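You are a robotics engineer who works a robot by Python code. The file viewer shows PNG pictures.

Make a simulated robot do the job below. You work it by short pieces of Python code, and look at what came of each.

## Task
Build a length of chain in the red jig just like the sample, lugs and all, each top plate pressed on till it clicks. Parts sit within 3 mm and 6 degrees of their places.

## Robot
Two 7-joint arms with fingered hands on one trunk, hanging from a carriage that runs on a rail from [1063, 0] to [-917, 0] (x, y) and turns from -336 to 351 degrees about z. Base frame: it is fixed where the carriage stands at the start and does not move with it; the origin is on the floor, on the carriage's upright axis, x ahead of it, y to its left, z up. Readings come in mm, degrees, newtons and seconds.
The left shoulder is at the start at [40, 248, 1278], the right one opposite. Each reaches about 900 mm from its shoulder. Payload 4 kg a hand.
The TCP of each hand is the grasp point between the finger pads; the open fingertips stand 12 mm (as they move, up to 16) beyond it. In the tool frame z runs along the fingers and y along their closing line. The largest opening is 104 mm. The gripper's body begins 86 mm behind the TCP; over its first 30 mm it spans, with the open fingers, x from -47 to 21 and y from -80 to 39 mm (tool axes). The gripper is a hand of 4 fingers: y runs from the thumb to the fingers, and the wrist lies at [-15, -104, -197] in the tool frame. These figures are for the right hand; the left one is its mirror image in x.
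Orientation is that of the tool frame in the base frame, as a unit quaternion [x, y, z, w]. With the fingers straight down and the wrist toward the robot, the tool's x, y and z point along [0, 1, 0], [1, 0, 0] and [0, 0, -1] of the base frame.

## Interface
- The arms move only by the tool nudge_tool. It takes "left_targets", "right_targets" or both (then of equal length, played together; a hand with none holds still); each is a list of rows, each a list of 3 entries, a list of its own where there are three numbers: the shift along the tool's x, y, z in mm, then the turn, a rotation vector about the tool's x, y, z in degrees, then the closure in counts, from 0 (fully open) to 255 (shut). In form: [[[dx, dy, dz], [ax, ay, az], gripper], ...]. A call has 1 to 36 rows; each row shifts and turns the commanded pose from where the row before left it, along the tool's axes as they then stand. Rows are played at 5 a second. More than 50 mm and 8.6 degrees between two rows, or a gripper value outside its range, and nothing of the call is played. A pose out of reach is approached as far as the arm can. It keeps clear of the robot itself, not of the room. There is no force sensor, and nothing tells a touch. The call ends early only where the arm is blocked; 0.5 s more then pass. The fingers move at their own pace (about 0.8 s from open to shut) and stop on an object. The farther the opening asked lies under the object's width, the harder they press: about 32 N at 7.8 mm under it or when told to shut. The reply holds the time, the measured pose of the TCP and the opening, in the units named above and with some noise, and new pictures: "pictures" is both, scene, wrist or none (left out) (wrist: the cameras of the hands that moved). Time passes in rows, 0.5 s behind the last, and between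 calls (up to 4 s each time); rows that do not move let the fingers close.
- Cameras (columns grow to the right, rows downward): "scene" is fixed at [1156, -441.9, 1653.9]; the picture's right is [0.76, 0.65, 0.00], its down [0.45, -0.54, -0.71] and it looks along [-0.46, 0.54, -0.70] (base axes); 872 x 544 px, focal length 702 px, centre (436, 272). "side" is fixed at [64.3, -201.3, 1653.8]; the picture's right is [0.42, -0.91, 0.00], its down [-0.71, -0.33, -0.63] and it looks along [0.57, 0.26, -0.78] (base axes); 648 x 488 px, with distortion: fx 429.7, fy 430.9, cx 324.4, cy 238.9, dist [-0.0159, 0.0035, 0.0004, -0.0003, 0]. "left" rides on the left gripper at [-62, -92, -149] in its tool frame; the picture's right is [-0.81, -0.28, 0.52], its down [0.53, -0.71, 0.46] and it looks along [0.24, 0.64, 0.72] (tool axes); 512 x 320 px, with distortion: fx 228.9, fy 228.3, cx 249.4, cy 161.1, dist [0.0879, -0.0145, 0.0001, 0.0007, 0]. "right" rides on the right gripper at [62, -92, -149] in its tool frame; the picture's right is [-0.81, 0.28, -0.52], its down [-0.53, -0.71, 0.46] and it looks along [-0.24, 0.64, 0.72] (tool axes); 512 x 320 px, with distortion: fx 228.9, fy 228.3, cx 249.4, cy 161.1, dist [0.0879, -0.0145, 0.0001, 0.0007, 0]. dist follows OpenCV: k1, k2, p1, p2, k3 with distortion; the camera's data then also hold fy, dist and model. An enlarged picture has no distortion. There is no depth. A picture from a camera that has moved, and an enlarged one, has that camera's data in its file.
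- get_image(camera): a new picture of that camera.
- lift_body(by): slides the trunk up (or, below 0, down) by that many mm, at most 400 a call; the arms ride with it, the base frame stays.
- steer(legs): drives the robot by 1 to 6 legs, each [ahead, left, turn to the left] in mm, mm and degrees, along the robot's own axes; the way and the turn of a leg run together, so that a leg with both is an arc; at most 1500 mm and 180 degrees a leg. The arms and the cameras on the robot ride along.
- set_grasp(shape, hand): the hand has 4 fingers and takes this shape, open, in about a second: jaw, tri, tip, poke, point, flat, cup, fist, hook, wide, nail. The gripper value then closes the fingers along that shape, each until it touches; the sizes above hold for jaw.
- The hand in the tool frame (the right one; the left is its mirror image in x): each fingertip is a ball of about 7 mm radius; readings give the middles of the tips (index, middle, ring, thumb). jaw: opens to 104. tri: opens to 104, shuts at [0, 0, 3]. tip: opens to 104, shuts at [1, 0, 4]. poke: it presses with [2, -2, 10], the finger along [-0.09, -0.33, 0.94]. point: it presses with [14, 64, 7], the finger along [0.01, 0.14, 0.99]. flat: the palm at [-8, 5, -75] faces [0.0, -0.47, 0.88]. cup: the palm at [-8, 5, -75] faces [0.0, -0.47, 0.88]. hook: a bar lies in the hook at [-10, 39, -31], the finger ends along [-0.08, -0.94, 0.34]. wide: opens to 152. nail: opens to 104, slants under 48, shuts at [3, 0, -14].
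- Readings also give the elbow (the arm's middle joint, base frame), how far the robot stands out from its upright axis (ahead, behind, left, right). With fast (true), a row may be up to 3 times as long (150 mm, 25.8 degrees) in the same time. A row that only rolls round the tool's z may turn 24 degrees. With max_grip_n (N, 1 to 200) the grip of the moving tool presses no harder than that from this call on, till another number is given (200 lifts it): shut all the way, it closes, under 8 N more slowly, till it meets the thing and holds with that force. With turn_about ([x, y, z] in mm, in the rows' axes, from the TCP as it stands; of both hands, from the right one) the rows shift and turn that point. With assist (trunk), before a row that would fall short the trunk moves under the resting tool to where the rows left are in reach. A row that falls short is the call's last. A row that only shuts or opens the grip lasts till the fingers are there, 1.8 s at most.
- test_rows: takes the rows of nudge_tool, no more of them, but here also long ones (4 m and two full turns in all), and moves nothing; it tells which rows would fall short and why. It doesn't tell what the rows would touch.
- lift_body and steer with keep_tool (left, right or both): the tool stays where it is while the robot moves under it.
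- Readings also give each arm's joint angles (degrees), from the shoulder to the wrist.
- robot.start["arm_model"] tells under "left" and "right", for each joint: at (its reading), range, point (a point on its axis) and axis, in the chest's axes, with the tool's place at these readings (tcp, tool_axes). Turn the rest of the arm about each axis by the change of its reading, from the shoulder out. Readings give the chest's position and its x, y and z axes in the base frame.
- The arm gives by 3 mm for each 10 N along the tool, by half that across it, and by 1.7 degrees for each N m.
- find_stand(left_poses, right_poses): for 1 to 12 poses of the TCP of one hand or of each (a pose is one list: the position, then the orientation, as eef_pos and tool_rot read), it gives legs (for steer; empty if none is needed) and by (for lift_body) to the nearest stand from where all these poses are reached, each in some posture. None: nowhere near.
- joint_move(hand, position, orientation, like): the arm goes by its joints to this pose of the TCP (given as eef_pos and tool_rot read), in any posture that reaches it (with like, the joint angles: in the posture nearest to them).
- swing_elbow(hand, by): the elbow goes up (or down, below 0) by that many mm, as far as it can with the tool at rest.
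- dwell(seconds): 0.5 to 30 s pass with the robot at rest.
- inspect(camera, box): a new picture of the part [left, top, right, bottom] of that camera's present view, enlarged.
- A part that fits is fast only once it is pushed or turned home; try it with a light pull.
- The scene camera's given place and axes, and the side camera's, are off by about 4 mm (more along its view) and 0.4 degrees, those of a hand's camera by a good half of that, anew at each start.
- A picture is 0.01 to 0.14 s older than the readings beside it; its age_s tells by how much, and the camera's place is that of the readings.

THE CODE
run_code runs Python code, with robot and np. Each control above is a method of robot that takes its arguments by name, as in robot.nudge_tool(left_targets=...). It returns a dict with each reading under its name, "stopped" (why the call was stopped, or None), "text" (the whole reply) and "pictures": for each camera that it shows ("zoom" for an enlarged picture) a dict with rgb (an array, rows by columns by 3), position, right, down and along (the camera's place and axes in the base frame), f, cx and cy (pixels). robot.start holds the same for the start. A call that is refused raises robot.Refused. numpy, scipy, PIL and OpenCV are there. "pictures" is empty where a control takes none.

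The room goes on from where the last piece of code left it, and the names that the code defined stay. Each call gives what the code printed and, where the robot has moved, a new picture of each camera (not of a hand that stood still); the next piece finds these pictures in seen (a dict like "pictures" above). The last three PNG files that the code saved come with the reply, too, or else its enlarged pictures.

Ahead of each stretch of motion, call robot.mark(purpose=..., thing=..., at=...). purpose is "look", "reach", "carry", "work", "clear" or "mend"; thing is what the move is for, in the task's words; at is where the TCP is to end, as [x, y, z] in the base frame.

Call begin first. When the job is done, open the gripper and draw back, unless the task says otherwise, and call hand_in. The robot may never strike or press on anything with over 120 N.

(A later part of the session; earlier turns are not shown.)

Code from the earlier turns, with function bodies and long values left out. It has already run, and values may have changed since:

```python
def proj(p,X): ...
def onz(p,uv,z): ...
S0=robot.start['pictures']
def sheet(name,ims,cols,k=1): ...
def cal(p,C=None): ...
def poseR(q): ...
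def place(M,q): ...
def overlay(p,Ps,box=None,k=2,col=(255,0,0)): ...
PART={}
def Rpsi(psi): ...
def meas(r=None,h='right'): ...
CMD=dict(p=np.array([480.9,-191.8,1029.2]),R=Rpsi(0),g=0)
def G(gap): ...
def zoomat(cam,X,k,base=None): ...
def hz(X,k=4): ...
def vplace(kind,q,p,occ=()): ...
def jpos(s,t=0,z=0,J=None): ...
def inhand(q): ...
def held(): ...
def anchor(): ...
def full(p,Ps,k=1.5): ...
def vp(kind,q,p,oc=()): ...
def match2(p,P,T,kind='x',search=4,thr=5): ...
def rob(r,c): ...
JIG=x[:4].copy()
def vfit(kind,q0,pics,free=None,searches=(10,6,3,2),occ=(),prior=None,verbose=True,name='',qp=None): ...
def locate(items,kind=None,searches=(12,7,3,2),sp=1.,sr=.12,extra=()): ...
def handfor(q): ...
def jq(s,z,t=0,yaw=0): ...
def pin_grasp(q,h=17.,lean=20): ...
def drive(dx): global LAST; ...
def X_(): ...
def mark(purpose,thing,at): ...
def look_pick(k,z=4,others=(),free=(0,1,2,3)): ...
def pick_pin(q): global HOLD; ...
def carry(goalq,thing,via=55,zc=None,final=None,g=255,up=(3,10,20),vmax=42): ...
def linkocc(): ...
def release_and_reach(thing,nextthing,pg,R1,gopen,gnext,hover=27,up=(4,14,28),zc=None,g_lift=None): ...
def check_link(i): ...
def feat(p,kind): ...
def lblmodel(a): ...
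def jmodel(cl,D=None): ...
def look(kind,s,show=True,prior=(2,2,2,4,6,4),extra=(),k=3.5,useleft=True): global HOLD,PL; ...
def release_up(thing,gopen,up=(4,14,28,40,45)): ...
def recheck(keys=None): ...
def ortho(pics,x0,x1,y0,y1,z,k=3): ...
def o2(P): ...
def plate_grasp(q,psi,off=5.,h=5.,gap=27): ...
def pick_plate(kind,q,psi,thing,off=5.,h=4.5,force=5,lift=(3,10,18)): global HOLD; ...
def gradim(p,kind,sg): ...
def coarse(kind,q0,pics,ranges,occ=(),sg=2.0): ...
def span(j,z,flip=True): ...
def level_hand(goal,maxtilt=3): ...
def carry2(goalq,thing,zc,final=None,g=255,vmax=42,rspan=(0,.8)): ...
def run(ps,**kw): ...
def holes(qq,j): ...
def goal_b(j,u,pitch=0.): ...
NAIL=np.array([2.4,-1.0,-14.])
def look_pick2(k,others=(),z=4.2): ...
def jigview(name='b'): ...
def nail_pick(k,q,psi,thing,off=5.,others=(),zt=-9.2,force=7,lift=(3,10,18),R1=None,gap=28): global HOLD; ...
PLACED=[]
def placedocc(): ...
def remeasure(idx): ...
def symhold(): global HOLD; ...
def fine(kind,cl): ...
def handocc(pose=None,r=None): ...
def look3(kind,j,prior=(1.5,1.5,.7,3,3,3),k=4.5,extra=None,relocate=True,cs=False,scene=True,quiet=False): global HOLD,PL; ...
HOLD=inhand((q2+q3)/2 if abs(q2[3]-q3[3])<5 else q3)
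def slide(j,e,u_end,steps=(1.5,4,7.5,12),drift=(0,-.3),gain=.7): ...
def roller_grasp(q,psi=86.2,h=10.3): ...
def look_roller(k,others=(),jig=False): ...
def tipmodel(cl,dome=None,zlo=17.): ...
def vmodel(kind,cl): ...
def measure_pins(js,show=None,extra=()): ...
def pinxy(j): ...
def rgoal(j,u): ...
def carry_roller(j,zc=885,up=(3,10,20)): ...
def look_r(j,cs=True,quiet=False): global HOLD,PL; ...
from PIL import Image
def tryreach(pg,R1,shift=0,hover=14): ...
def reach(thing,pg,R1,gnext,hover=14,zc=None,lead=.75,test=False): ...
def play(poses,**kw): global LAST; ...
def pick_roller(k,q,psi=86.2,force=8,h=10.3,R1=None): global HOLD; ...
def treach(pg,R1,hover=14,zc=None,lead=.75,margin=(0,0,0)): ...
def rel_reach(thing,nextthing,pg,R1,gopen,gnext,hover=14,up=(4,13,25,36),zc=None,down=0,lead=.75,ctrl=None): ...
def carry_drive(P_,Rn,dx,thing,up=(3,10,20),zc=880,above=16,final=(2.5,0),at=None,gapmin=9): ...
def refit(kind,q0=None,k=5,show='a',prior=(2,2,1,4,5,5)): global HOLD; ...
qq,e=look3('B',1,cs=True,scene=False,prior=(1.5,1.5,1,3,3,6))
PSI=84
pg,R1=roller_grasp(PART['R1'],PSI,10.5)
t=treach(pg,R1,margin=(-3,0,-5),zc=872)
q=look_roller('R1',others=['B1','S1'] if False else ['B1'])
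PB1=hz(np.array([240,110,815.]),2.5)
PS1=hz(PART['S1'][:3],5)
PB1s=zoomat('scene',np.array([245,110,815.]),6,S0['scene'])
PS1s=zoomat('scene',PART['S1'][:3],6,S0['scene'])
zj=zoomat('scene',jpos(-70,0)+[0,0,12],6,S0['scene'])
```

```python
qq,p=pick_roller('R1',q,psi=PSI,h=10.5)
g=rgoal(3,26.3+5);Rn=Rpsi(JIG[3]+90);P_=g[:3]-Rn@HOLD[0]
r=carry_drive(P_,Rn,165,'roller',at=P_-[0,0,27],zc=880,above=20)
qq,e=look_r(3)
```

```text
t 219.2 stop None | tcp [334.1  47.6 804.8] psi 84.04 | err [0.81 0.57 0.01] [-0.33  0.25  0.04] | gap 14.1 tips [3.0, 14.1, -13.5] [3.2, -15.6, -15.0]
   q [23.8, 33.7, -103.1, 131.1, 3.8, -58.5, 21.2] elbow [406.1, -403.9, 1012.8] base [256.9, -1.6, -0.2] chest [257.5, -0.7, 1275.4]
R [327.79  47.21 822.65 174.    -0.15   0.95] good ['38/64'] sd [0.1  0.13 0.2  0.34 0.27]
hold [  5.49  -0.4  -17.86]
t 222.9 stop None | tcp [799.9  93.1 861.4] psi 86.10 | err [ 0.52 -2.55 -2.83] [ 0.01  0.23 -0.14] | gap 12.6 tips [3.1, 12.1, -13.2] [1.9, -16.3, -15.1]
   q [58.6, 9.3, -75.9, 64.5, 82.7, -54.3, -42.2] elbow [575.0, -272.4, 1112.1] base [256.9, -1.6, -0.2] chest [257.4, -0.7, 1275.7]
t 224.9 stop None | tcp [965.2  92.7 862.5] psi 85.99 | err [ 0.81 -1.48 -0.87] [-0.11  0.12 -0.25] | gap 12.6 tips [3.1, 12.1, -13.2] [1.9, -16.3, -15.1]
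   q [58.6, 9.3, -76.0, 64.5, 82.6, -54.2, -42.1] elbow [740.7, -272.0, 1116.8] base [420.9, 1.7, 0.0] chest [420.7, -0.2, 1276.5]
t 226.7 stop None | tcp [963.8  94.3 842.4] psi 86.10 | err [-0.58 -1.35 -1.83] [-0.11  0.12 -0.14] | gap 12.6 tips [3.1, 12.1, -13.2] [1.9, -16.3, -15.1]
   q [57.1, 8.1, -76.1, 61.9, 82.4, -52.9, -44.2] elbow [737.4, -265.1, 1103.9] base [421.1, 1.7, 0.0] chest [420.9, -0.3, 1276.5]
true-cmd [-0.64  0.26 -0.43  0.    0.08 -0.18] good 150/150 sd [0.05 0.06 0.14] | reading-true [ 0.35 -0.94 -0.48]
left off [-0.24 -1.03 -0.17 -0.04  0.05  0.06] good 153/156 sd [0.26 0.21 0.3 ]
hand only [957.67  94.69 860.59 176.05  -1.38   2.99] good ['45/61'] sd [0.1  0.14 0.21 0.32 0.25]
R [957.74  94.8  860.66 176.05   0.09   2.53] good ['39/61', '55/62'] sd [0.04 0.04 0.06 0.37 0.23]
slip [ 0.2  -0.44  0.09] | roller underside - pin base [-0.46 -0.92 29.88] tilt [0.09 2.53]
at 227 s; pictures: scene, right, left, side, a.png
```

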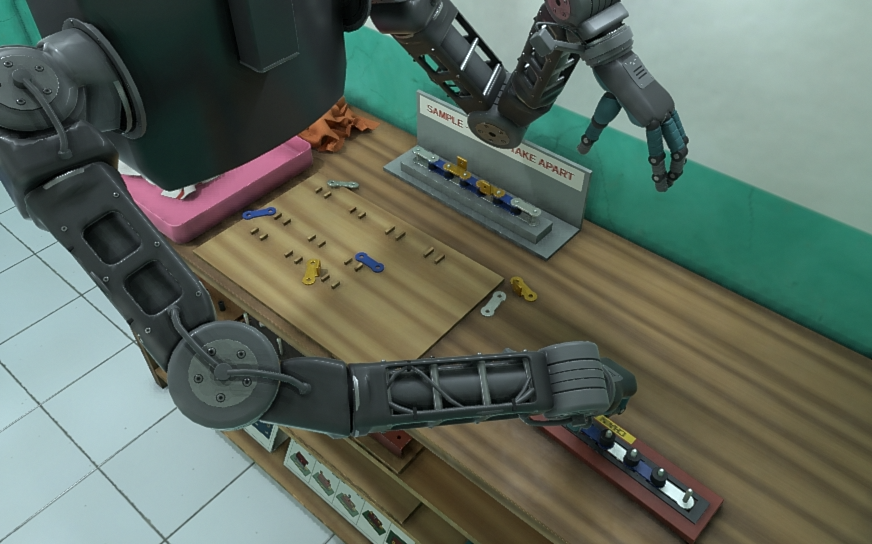

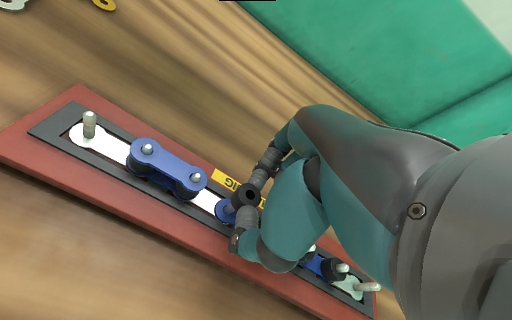

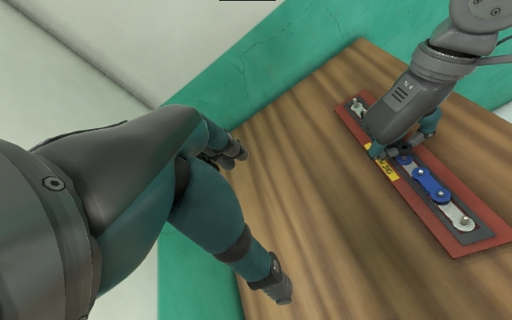

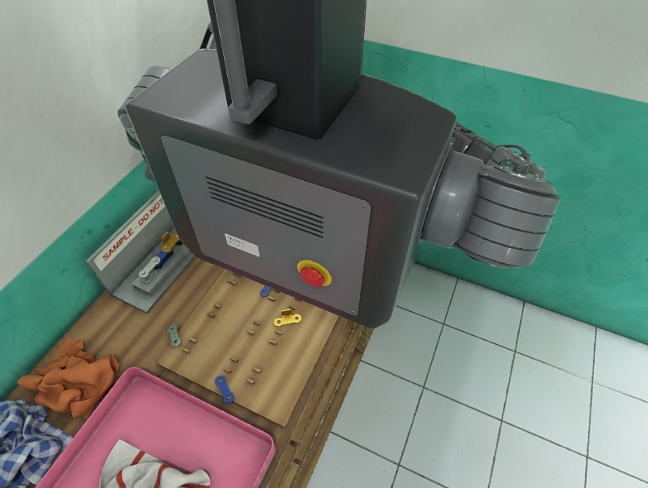

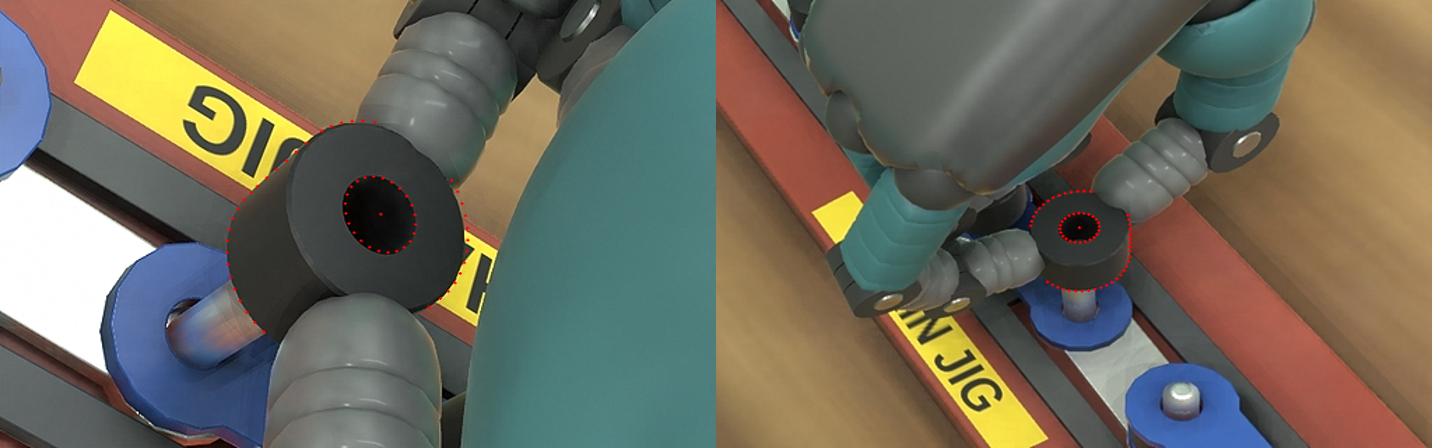

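```python
r=slide(3,e,3.8,steps=(1,3,6,11),drift=(0.2,-.3),gain=.7)
qq,e=look_r(3,cs=False)
PB3=zoomat('scene',np.array([480,110,812.]),5,S0['scene']);Image.fromarray(PB3['rgb']).save('b.png')
```

```text
t 228.3 stop None | tcp [962.1  96.  817. ] psi 85.99 | err [-1.9   0.46  0.2 ] [-0.11  0.03 -0.07] | gap 12.6 tips [3.1, 12.1, -13.2] [1.0, -16.1, -15.4]
   q [55.2, 6.2, -75.8, 57.5, 82.6, -51.4, -47.8] elbow [731.4, -256.0, 1097.9] base [421.1, 1.7, 0.0] chest [420.9, -0.3, 1276.5]
true-cmd [-0.12  0.13  0.32  0.01  0.03 -0.05] good 109/109 sd [0.05 0.08 0.13] | reading-true [-1.77  0.32 -0.12]
left off [-0.17 -1.02 -0.23 -0.04  0.06  0.06] good 153/153 sd [0.18 0.21 0.29]
hand only [958.24  95.32 834.57 176.    -0.95   1.31] good ['34/43'] sd [0.1  0.14 0.22 0.41 0.27]
R [958.15  95.1  834.83 176.     0.2    1.29] good ['33/49', '41/48'] sd [0.04 0.05 0.07 0.36 0.25]
slip [ 0.02 -0.14  0.07] | roller underside - pin base [-0.38 -0.61  4.04] tilt [0.2  1.29]
at 228 s; pictures: scene, right, side, a.png, b.png
```

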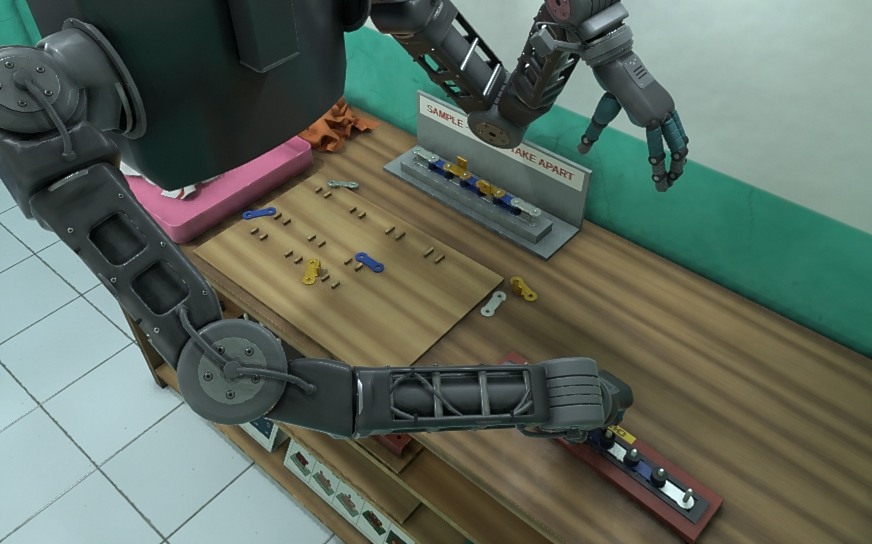

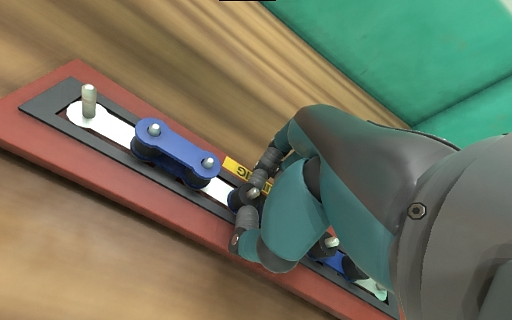

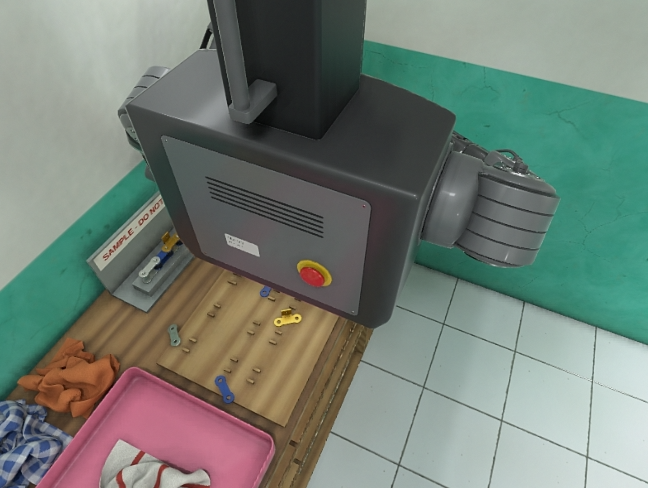

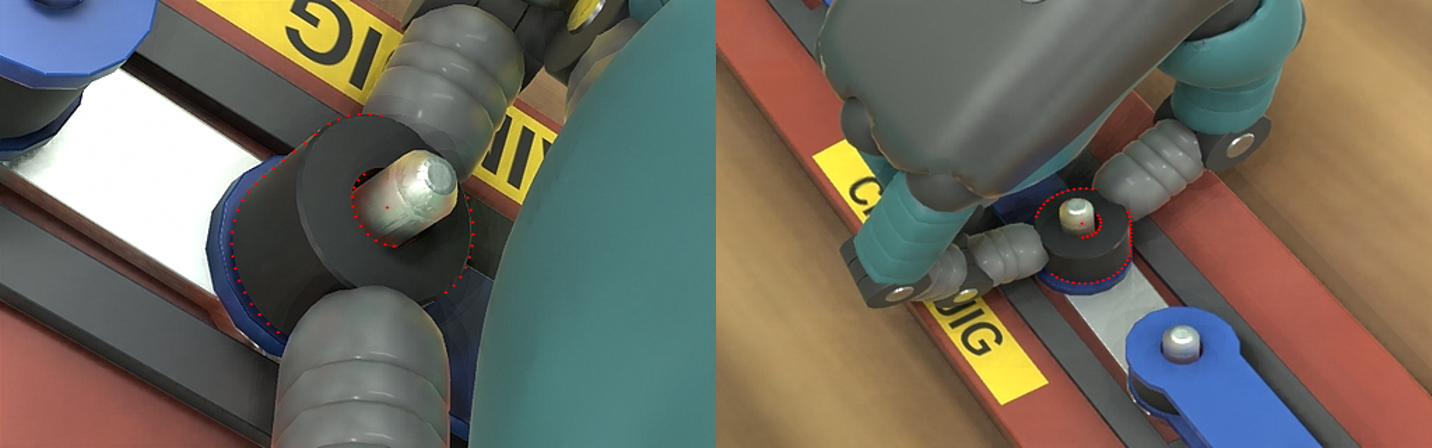

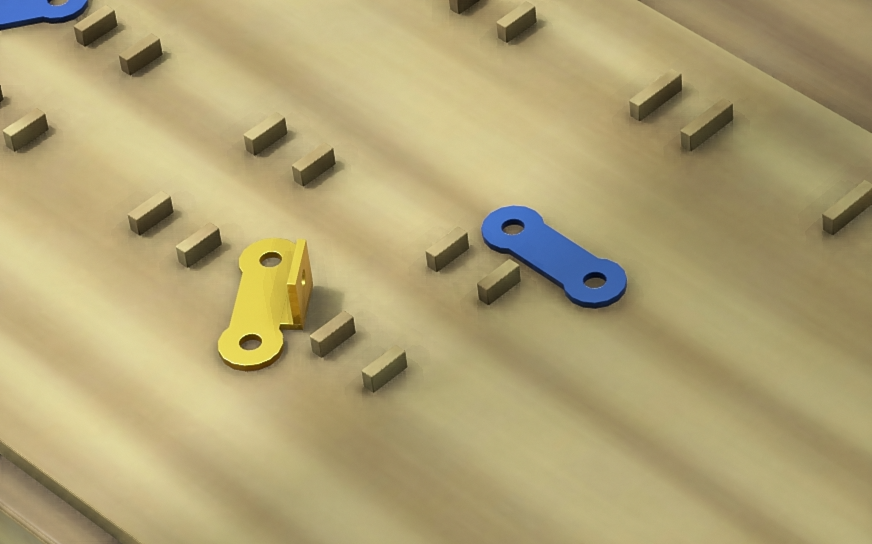

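```python
PLACED.append(('R',rgoal(3,3)))
zz=zoomat('scene',np.array([480,100,812.]),6,S0['scene']);c=cal(zz)
def box_pts(cx,cy,lx=5,ly=16,z0=808.6,h=6,n=8):
    xs=(cx-lx/2,cx+lx/2);ys=(cy-ly/2,cy+ly/2);L=[]
    for z in(z0,z0+h):
        for x in xs: L.append(np.linspace([x,ys[0],z],[x,ys[1],z],n))
        for y in ys: L.append(np.linspace([xs[0],y,z],[xs[1],y,z],3))
    return np.vstack(L)
c5=cal(PB3)
for nm,uv,z_ in [('501/121 near bottom',(486,303),808.6),('right bottom',(520,279),808.6),('top far',(512,260),814.6),('top left',(478,283),814.6),('476/67 near bottom',(320,356),808.6),('right bottom',(355,331),808.6),('top left',(310,336),814.6),('409/67 near bottom',(185,266),808.6),('right bottom',(221,243),808.6),('501/67',(371,391),808.6)]:
    print(nm,onz(c5,uv,z_))
RESTS=[(x,y) for x in(292,317,384,409,476,501) for y in(66,121)]
uv=proj(c,np.array([480,100,812.]))[0]
sheet('a',[overlay(zz,[box_pts(*r_) for r_ in RESTS],box=[int(uv[0]-280),int(uv[1]-150),int(uv[0]+220),int(uv[1]+150)],k=3)],1)
```

```text
501/121 near bottom [500.68 113.33 808.6 ]
right bottom [501.3 129.2 808.6]
top far [497.3  129.99 814.6 ]
top left [496.39 114.46 814.6 ]
476/67 near bottom [476.03  59.26 808.6 ]
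right bottom [476.38  75.08 808.6 ]
top left [471.4   59.96 814.6 ]
409/67 near bottom [408.67  59.02 808.6 ]
right bottom [409.56  74.79 808.6 ]
501/67 [500.93  59.03 808.6 ]
at 228 s; pictures: a.png
```

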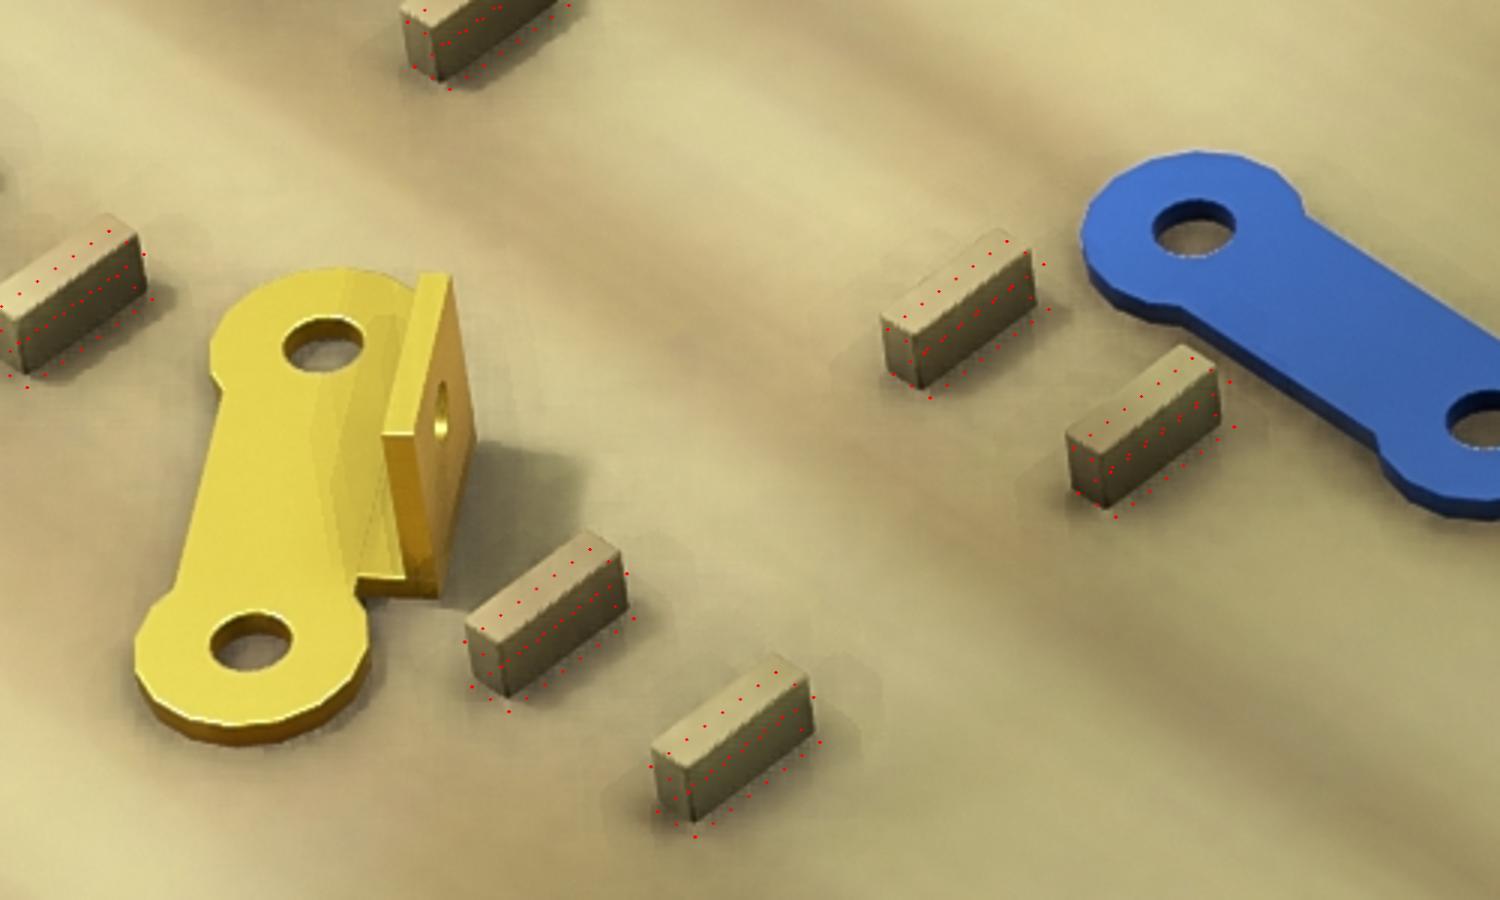

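```python
RESTS=[(x-2.2,y) for x in(292,317,384,409,476,501) for y in(67,121.3)]
PSI=PART['B3'][3]+90
pg,R1=plate_grasp(PART['B3'],PSI,off=-6.5,h=7.8)
r=rel_reach('roller','inner plate',pg,R1,G(31),G(28),hover=11,down=.8,zc=876)
q=look_pick2('B3',others=['Y1'])
```

```text
t 229.6 stop None | tcp [962.4  94.4 815.9] psi 85.99 | err [-1.47 -1.28 -0.42] [-0.12  0.   -0.01] | gap 30.6 tips [1.2, 22.7, -12.6] [1.3, -24.1, -15.5]
   q [55.1, 6.1, -75.8, 57.3, 82.6, -51.3, -47.9] elbow [731.4, -256.0, 1097.9] base [421.1, 1.7, 0.0] chest [420.9, -0.3, 1276.5]
t 233.5 stop None | tcp [509.4 141.6 814.7] psi 88.74 | err [-3.17 -2.81  1.21] [-0.   -0.11 -0.22] | gap 28.6 tips [2.1, 20.2, -12.8] [2.2, -21.9, -15.5]
   q [29.9, 14.6, -102.9, 119.3, 13.6, -62.4, 20.8] elbow [614.5, -302.8, 996.2] base [421.1, 1.7, 0.0] chest [423.4, 1.0, 1276.6]
true-cmd [ 0.89 -0.34  0.73 -0.    0.01 -0.05] good 114/124 sd [0.02 0.02 0.05] | reading-true [-1.68 -0.37 -0.43]
B3 [503.67 143.66 811.58  -0.93] good ['94/98'] sd [0.04 0.08 0.13 0.07]
moved [ 0.02  0.09 -0.11  0.11]
at 233 s; pictures: scene, right, side, a.png
```

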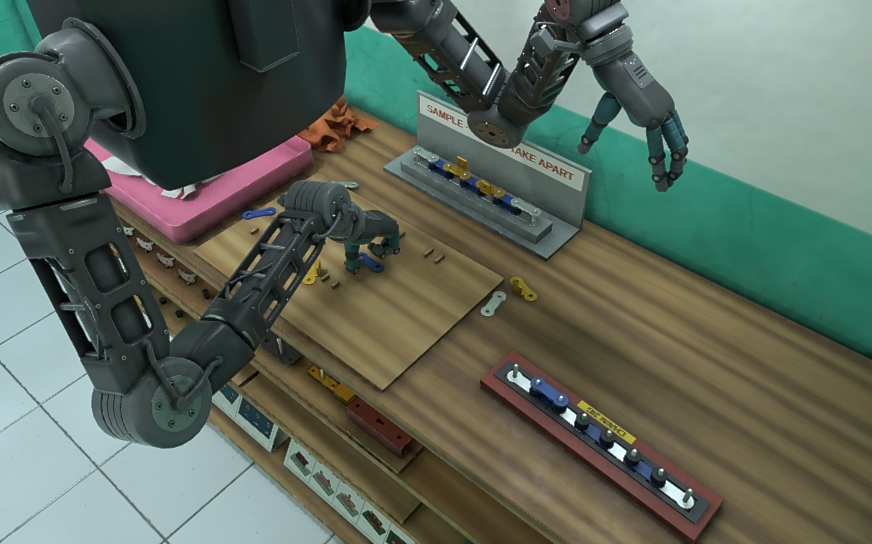

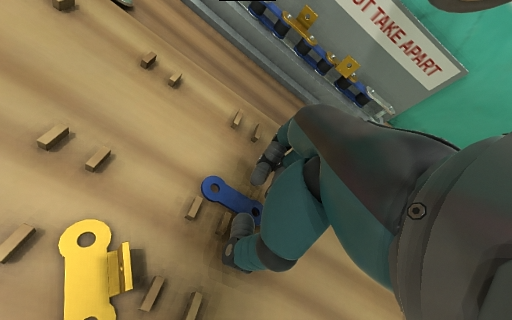

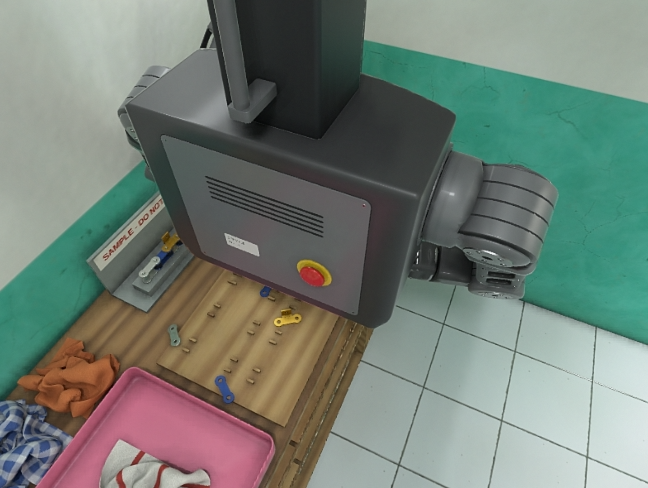

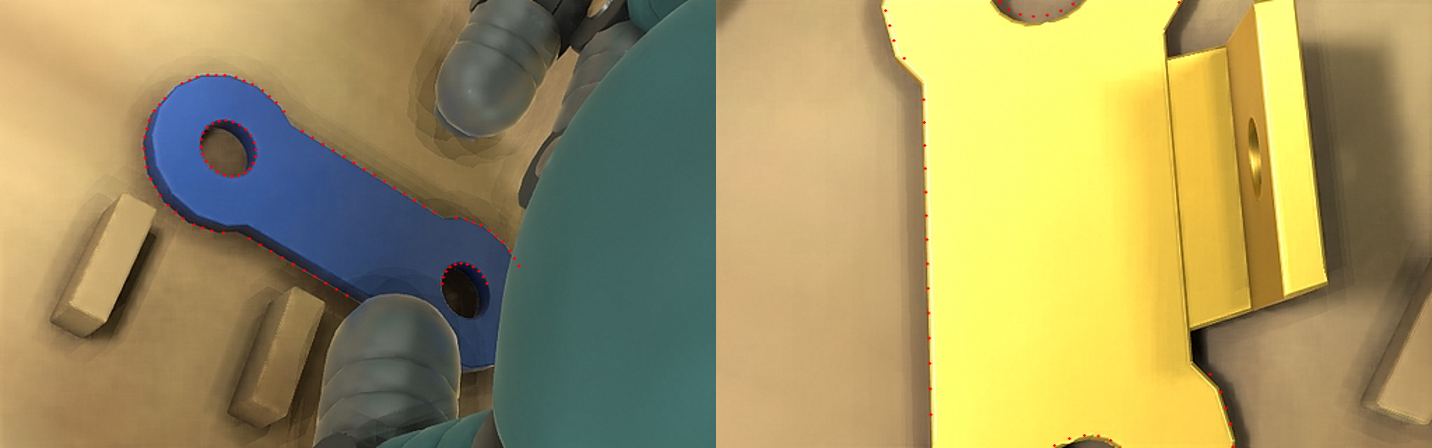

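```python
PY1=hz(PART['Y1'][:3]+[3,5,5],2.4);PY1s=zoomat('scene',PART['Y2'][:3]+[0,0,5],6,S0['scene'])
Image.fromarray(PY1['rgb']).resize((1024,640)).save('b.png')
ZLO=18;measure_pins([3,4,5,6])
ok=nail_pick('B3',q,q[3]+90,'inner plate',off=-7,others=['Y1'])
print(ok)
if ok: qq=refit('B',np.r_[held()[:4],0,held()[5]],show='c')
```

```text
3 [-0.06  0.07] 4 [-0.03 -0.  ] 5 [-0.01 -0.01] 6 [ 0.   -0.01] | in jig: [[0.34, -0.51], [-0.45, 0.63], [-0.5, -0.32], [-0.24, -0.61]]
t 234.7 stop None | tcp [513.7 146.1 803. ] psi 89.31 | err [ 0.62  1.59 -0.38] [-0.12 -0.11  0.24] | gap 28.4 tips [2.2, 21.0, -14.1] [2.2, -21.9, -15.5]
   q [29.8, 14.2, -103.1, 116.8, 14.0, -60.2, 19.9] elbow [613.6, -301.6, 993.6] base [421.1, 1.7, 0.0] chest [423.4, 0.9, 1276.6]
true-cmd [ 0.81  0.48  0.21 -0.   -0.02  0.03] good 90/100 sd [0.03 0.06 0.09] | reading-true [-0.2   1.11 -0.59]
tcp - wanted [0.81 0.48 1.21]
t 235.8 stop None | tcp [513.3 147.4 802.1] psi 89.20 | err [-0.6   2.41 -0.28] [-0.   -0.11  0.12] | gap 13.8 tips [3.2, 11.7, -13.7] [1.5, -15.6, -14.8]
   q [29.8, 14.2, -103.1, 116.7, 14.0, -60.1, 19.9] elbow [614.9, -298.3, 993.2] base [421.1, 1.7, 0.0] chest [423.5, 1.2, 1276.6]
B [503.32 143.45 811.5   -0.19  -0.38  -0.18] good ['86/88'] sd [0.05 0.1  0.17 0.17 0.28 0.26]
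hold [10.55 -1.71 -9.12]
t 236.9 stop None | tcp [515.3 144.7 819.1] psi 89.20 | err [ 1.4  -0.29 -1.28] [-0.12 -0.23  0.12] | gap 10.5 tips [3.1, 12.2, -13.3] [2.8, -14.2, -15.6]
   q [31.2, 14.0, -102.8, 119.3, 15.0, -62.7, 20.7] elbow [620.8, -298.1, 998.3] base [421.1, 1.7, 0.0] chest [421.0, -1.0, 1275.5]
B [503.21 143.5  829.48  -1.03  -0.26   1.22] good ['14/20'] sd [0.09 0.15 0.22 0.4  0.86 0.57]
hold [10.66 -1.66 -9.11]
True
b [501.66 141.22 830.32   4.71  -0.56  -5.5 ] good ['81/129'] sd [0.09 0.19 0.33 0.26 0.38 0.4 ]
hold [12.17 -3.97 -9.94]
at 237 s; pictures: scene, right, side, b.png, a.png, c.png
```

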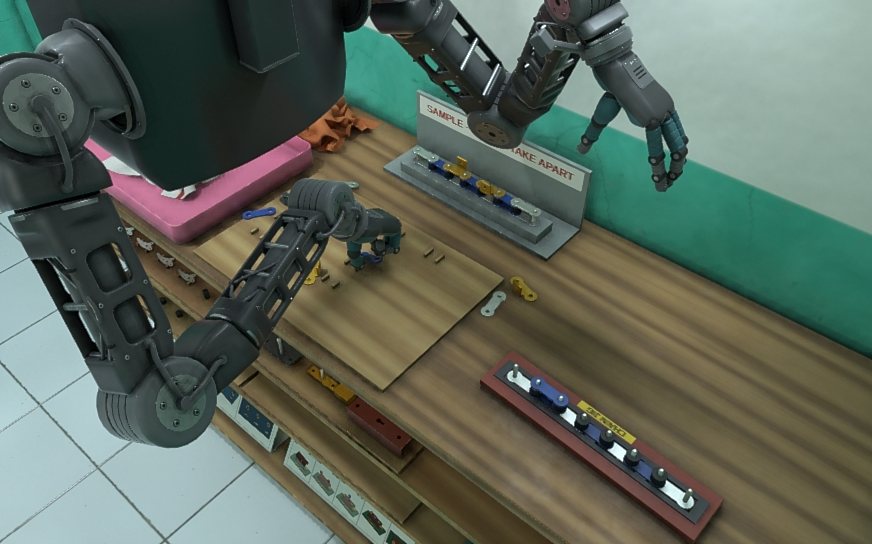

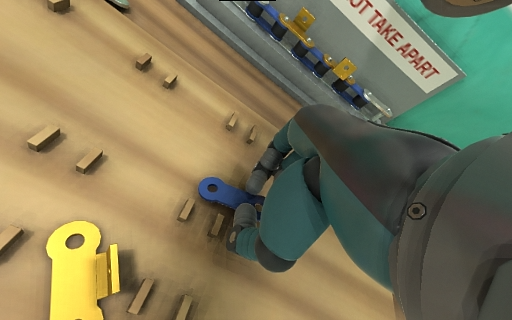

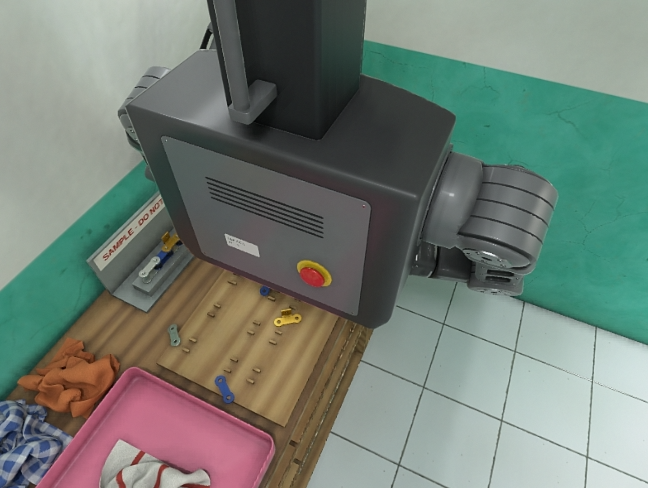

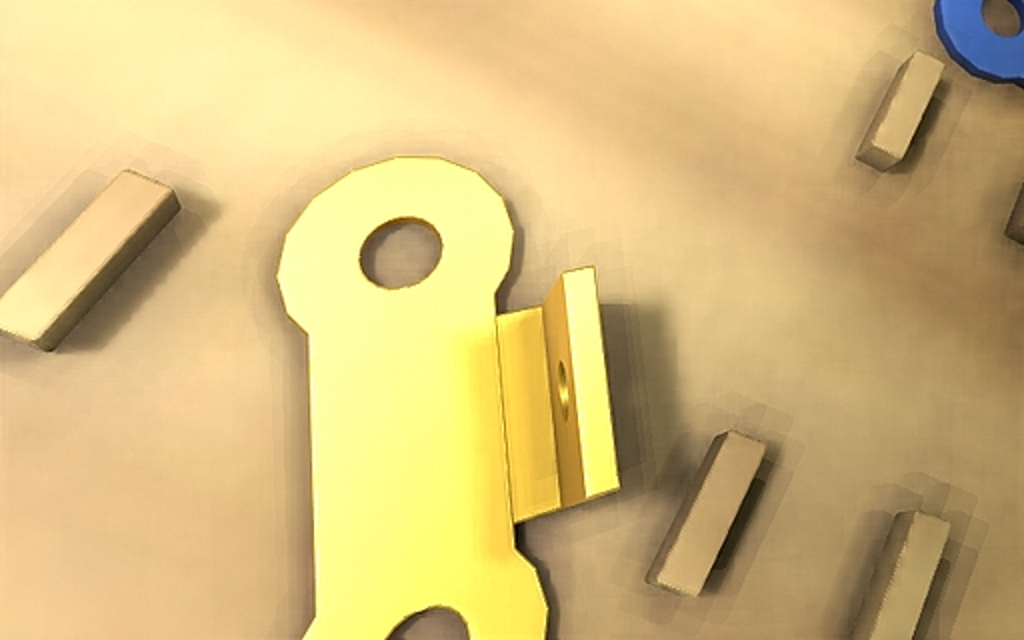

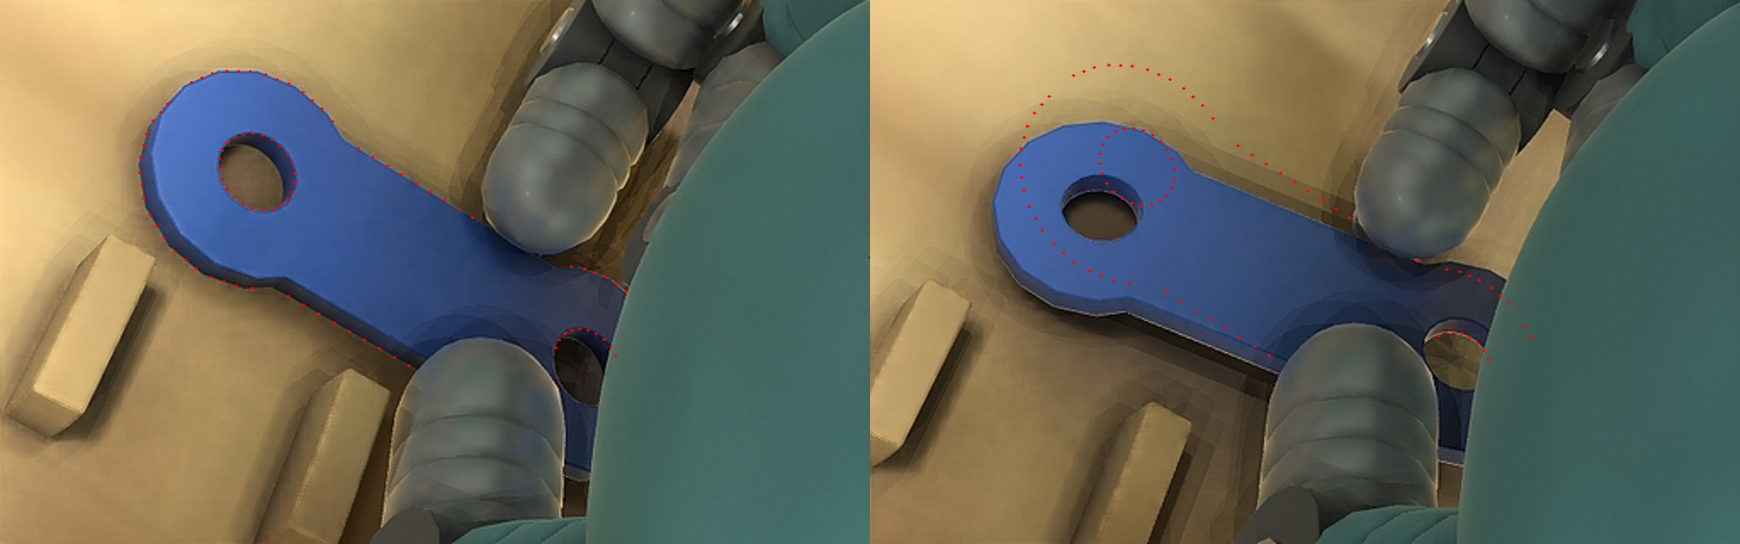

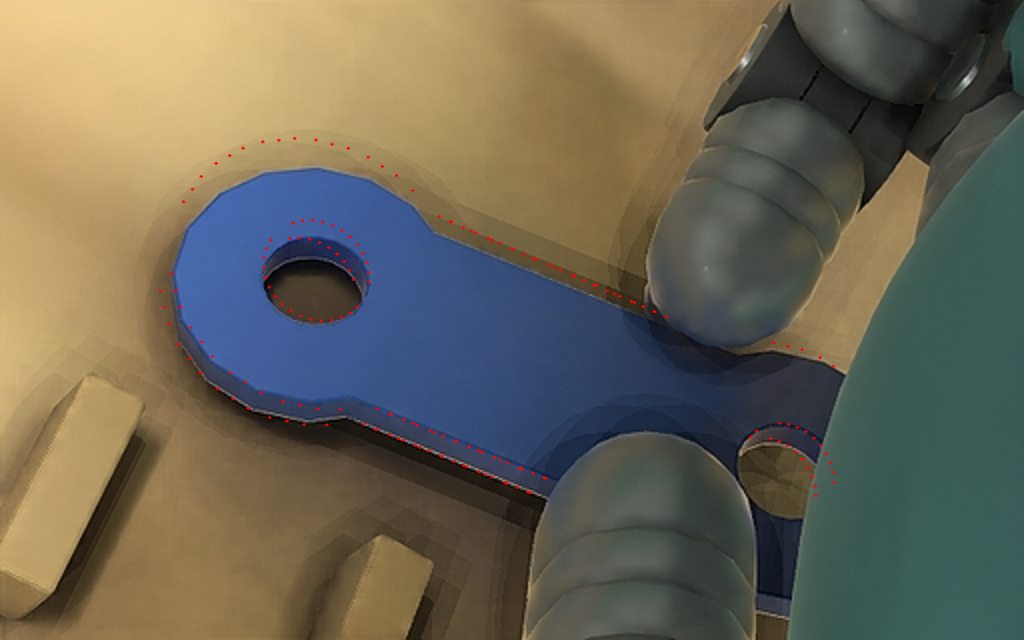

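```python
def refit2(kind,qb,piv,k=5,show='c',pitches=np.arange(-40,41,4),yaws=(-6,-3,0,3,6),extra=()):
    """search turns about the pinch point (model x = piv)"""
    global HOLD
    p=hz(qb[:3],k);oc=handocc();fk_=kind.lower();c0=qb[:3]+poseR(qb)@[piv,0,-1.5];best=[]
    for pt in pitches:
        for yw in yaws:
            q=np.r_[qb[:3],qb[3]+yw,qb[4],pt];q[:3]=c0-poseR(q)@[piv,0,-1.5]
            q1=coarse(fk_,q,[p],{0:(2,.4),1:(2,.4)},oc,sg=1.5)
            W=place(vplace(fk_,q1,p,oc),q1);m=match2(p,*W,fk_,2);res_=((proj(cal(p),W[0])-m[0])*m[1]).sum(1)
            best.append((np.mean(m[2]&(abs(res_)<1.2)),q1))
    best.sort(key=lambda t:-t[0]);print([(round(b[0],2),b[1][3:].round(0).tolist()) for b in best[:4]])
    qq=vfit(fk_,best[0][1],[p]+list(extra),occ=oc,prior=(2,2,1,4,5,5),searches=(4,3,2));HOLD=inhand(qq);print('hold',HOLD[0])
    if show: sheet(show,[full(p,[vp(fk_,qq,p,oc)],2)],1)
    return qq
qq=refit2('B',np.array([503.3,143.5,829.5,-.5,0,0]),8,pitches=np.arange(-36,-7,4),yaws=(-3,0,3))
zs=zoomat('scene',qq[:3],6,S0['scene']);sheet('a',[full(zs,[vp('b',qq,zs,handocc())],1.3)],1)
```

```text
[(np.float64(0.59), [-4.0, 0.0, -20.0]), (np.float64(0.5), [-4.0, 0.0, -24.0]), (np.float64(0.45), [2.0, 0.0, -12.0]), (np.float64(0.37), [-0.0, 0.0, -20.0])]
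b [502.73 143.42 826.07  -3.16  -2.59 -20.85] good ['154/177'] sd [0.08 0.17 0.3  0.25 0.27 0.36]
hold [11.14 -1.76 -5.69]
at 237 s; pictures: c.png, a.png
```

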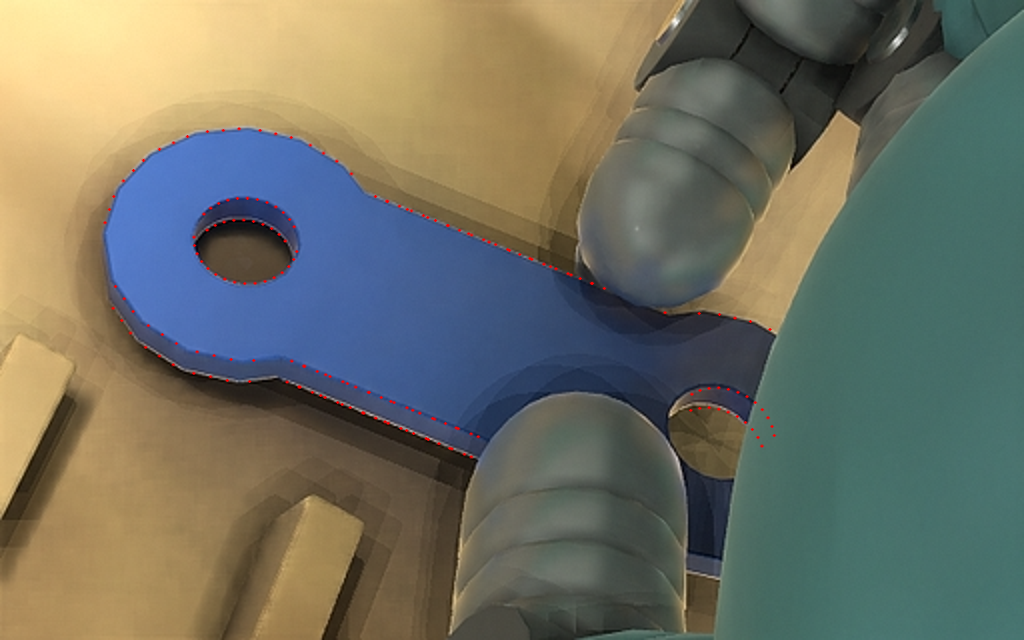

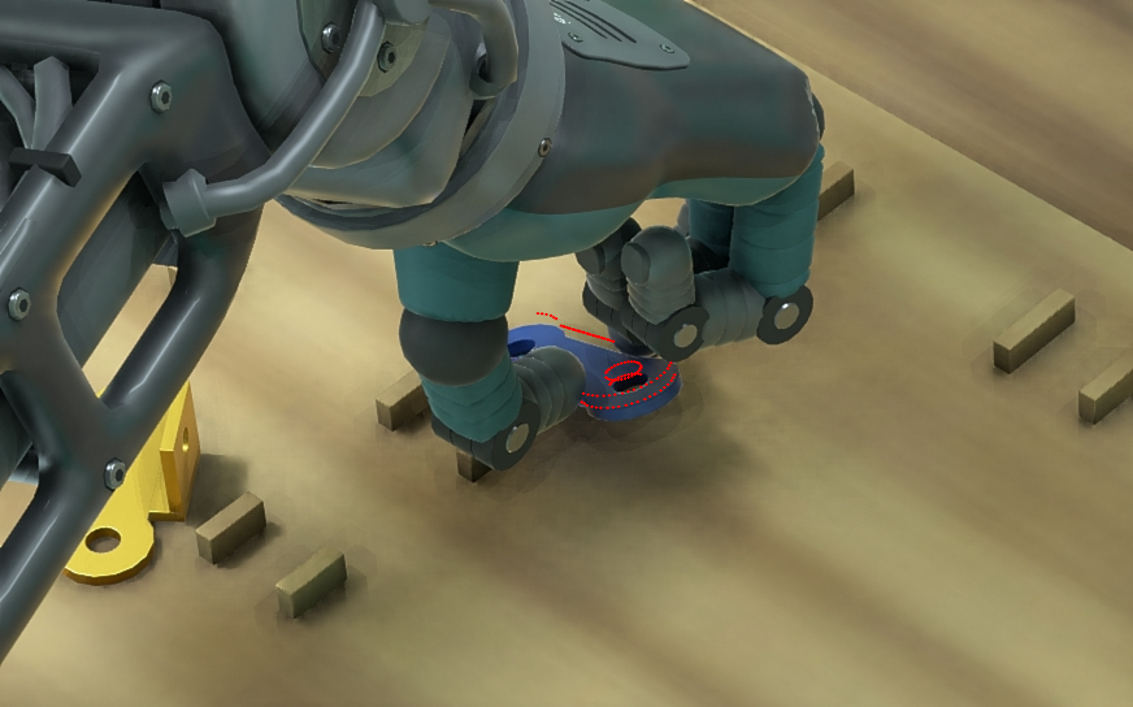

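```python
p0=CMD['p'].copy();R0=CMD['R'];p1=p0+[20,3,-17.5]
mark('mend','inner plate',p1)
r=play([(p0+[6,1,-1],R0,255),(p0+[14,2.5,-6],R0,255),(p0+[19,3,-12.5],R0,255),(p0+[20,3,-16],R0,255),(p1,R0,255),(p1,R0,G(28)),(p1+[-3,0,2],R0,G(28)),(p1+[-8,0,3],R0,G(28))])
CMD['p']=(CMD['p']+meas()[0])/2
p=hz(np.array([523,146,811.6]),4)
# hand pose from the yellow plate and the rests, then the blue plate
locate([('Y',PART['Y1'],hz(PART['Y1'][:3]+[0,12,0],2.4))],sp=1.)
p=hz(np.array([523,146,811.6]),4)
q1=coarse('B',np.array([523,146.5,811.6,-2,0,0]),[p],{0:(5,.4),1:(5,.4),3:(8,2)},handocc())
q=vfit('B',q1[:4],[p],free=[0,1,2,3],occ=handocc(),searches=(4,2),prior=[3,3,.3,3])
sheet('a',[full(p,[vp('B',q,p,handocc())],1.8)],1);print(CMD['p'],inhand(np.r_[q,0,0])[0])
```

```text
t 239.6 stop None | tcp [527.  149.3 802.9] psi 89.20 | err [ 1.1   1.31 -2.98] [-0.12 -0.23  0.12] | gap 25.2 tips [3.1, 17.2, -15.6] [2.3, -17.8, -15.3]
   q [31.3, 14.0, -102.3, 116.2, 16.1, -59.7, 19.2] elbow [619.8, -299.3, 997.6] base [421.1, 1.7, 0.0] chest [421.2, -1.0, 1275.5]
true-cmd [ 0.7  -0.87 -0.29  0.01 -0.01  0.05] good 59/81 sd [0.06 0.06 0.17] | reading-true [-0.15  1.52 -1.19]
B [524.26 147.83 811.72  -1.62] good ['76/76'] sd [0.05 0.11 0.15 0.11]
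[527.15 147.78 804.09] [ 2.89  0.   -7.62]
at 240 s; pictures: scene, right, side, a.png
```

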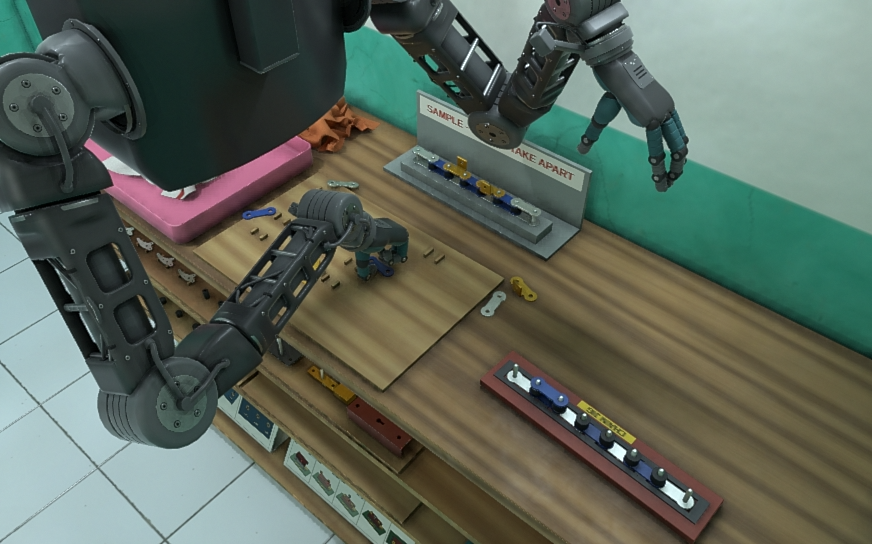

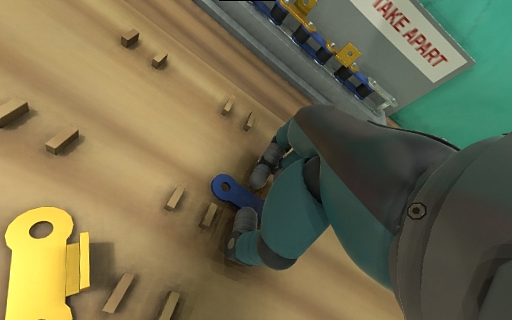

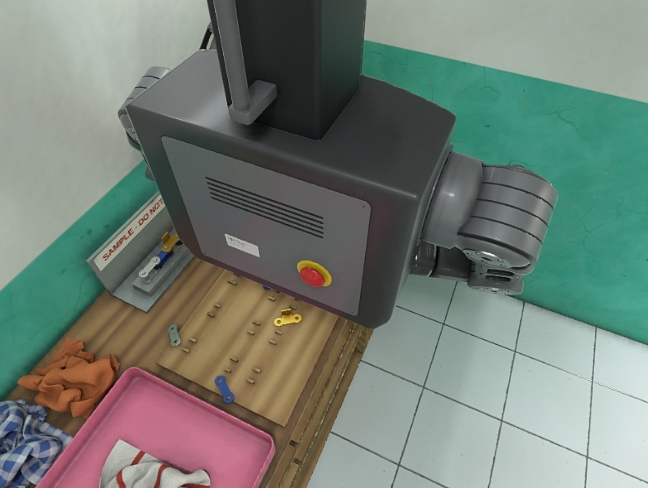

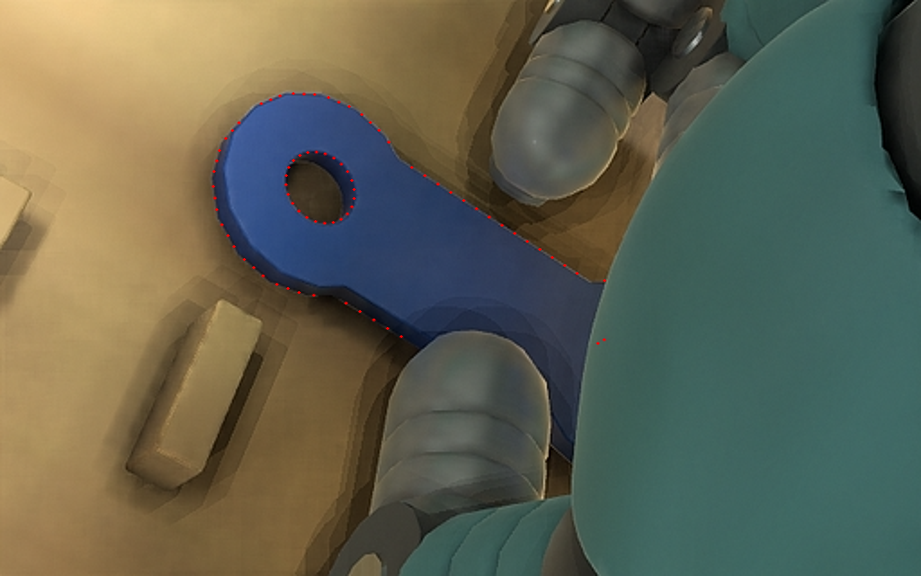

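```python
R1=CMD['R'];pg=q[:3]+R1[:,0]*2.3-R1@np.array([NAIL[0],NAIL[1],-9.1]);print(pg-CMD['p'])
mark('mend','inner plate',pg)
r=play([(np.r_[pg[:2],CMD['p'][2]-.5],R1,G(28)),(pg,R1,G(28)),(pg,R1,255),(pg,R1,255)],max_grip_n=7)
p=hz(q[:3],4.5);q1=coarse('B',np.r_[q,0,0],[p],{0:(3,.4),1:(3,.4),3:(6,2)},handocc())
qq=vfit('B',q1,[p],occ=handocc(),searches=(5,3,2),prior=[3,3,.4,3,1,1]);HOLD=inhand(qq);print('hold',HOLD[0])
assert 9<r['right_finger_gap']<15.5
mark('carry','inner plate',pg+[0,0,18])
r=play([(pg+[0,0,z],R1,255) for z in(3,10,18)])
qq=refit2('B',held(),0,pitches=np.arange(-12,13,4),yaws=(-3,0,3),show='a')
```

```text
[-2.78  1.04 -1.48]
t 242.0 stop None | tcp [523.2 150.1 801.6] psi 89.20 | err [-1.17  1.27 -1.02] [-0.12 -0.11  0.07] | gap 11.3 tips [2.6, 11.6, -12.9] [2.7, -14.6, -15.0]
   q [31.0, 13.6, -102.4, 116.1, 15.8, -60.0, 19.4] elbow [619.0, -294.5, 996.9] base [421.1, 1.7, 0.0] chest [421.2, -1.0, 1275.6]
B [523.99 147.38 811.47  -2.09  -0.37  -0.26] good ['65/66'] sd [0.06 0.14 0.22 0.32 0.32 0.41]
hold [ 0.36 -1.45 -8.85]
t 242.9 stop None | tcp [523.5 151.6 819.5] psi 89.20 | err [-0.87  2.77 -1.12] [-0.12 -0.11  0.07] | gap 11.4 tips [2.6, 11.6, -12.9] [2.7, -14.6, -15.0]
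   q [31.6, 13.4, -101.6, 118.3, 16.7, -62.3, 19.6] elbow [623.4, -294.7, 998.9] base [421.1, 1.7, 0.0] chest [421.2, -1.0, 1275.6]
[(np.float64(0.67), [-5.0, -0.0, -4.0]), (np.float64(0.62), [-2.0, -0.0, 0.0]), (np.float64(0.6), [1.0, -0.0, 4.0]), (np.float64(0.54), [-5.0, -0.0, -8.0])]
b [523.68 147.04 829.45  -2.97   1.27  -2.97] good ['104/117'] sd [0.09 0.22 0.36 0.29 0.3  0.41]
hold [ 0.67 -1.79 -8.83]
at 243 s; pictures: scene, right, side, a.png
```

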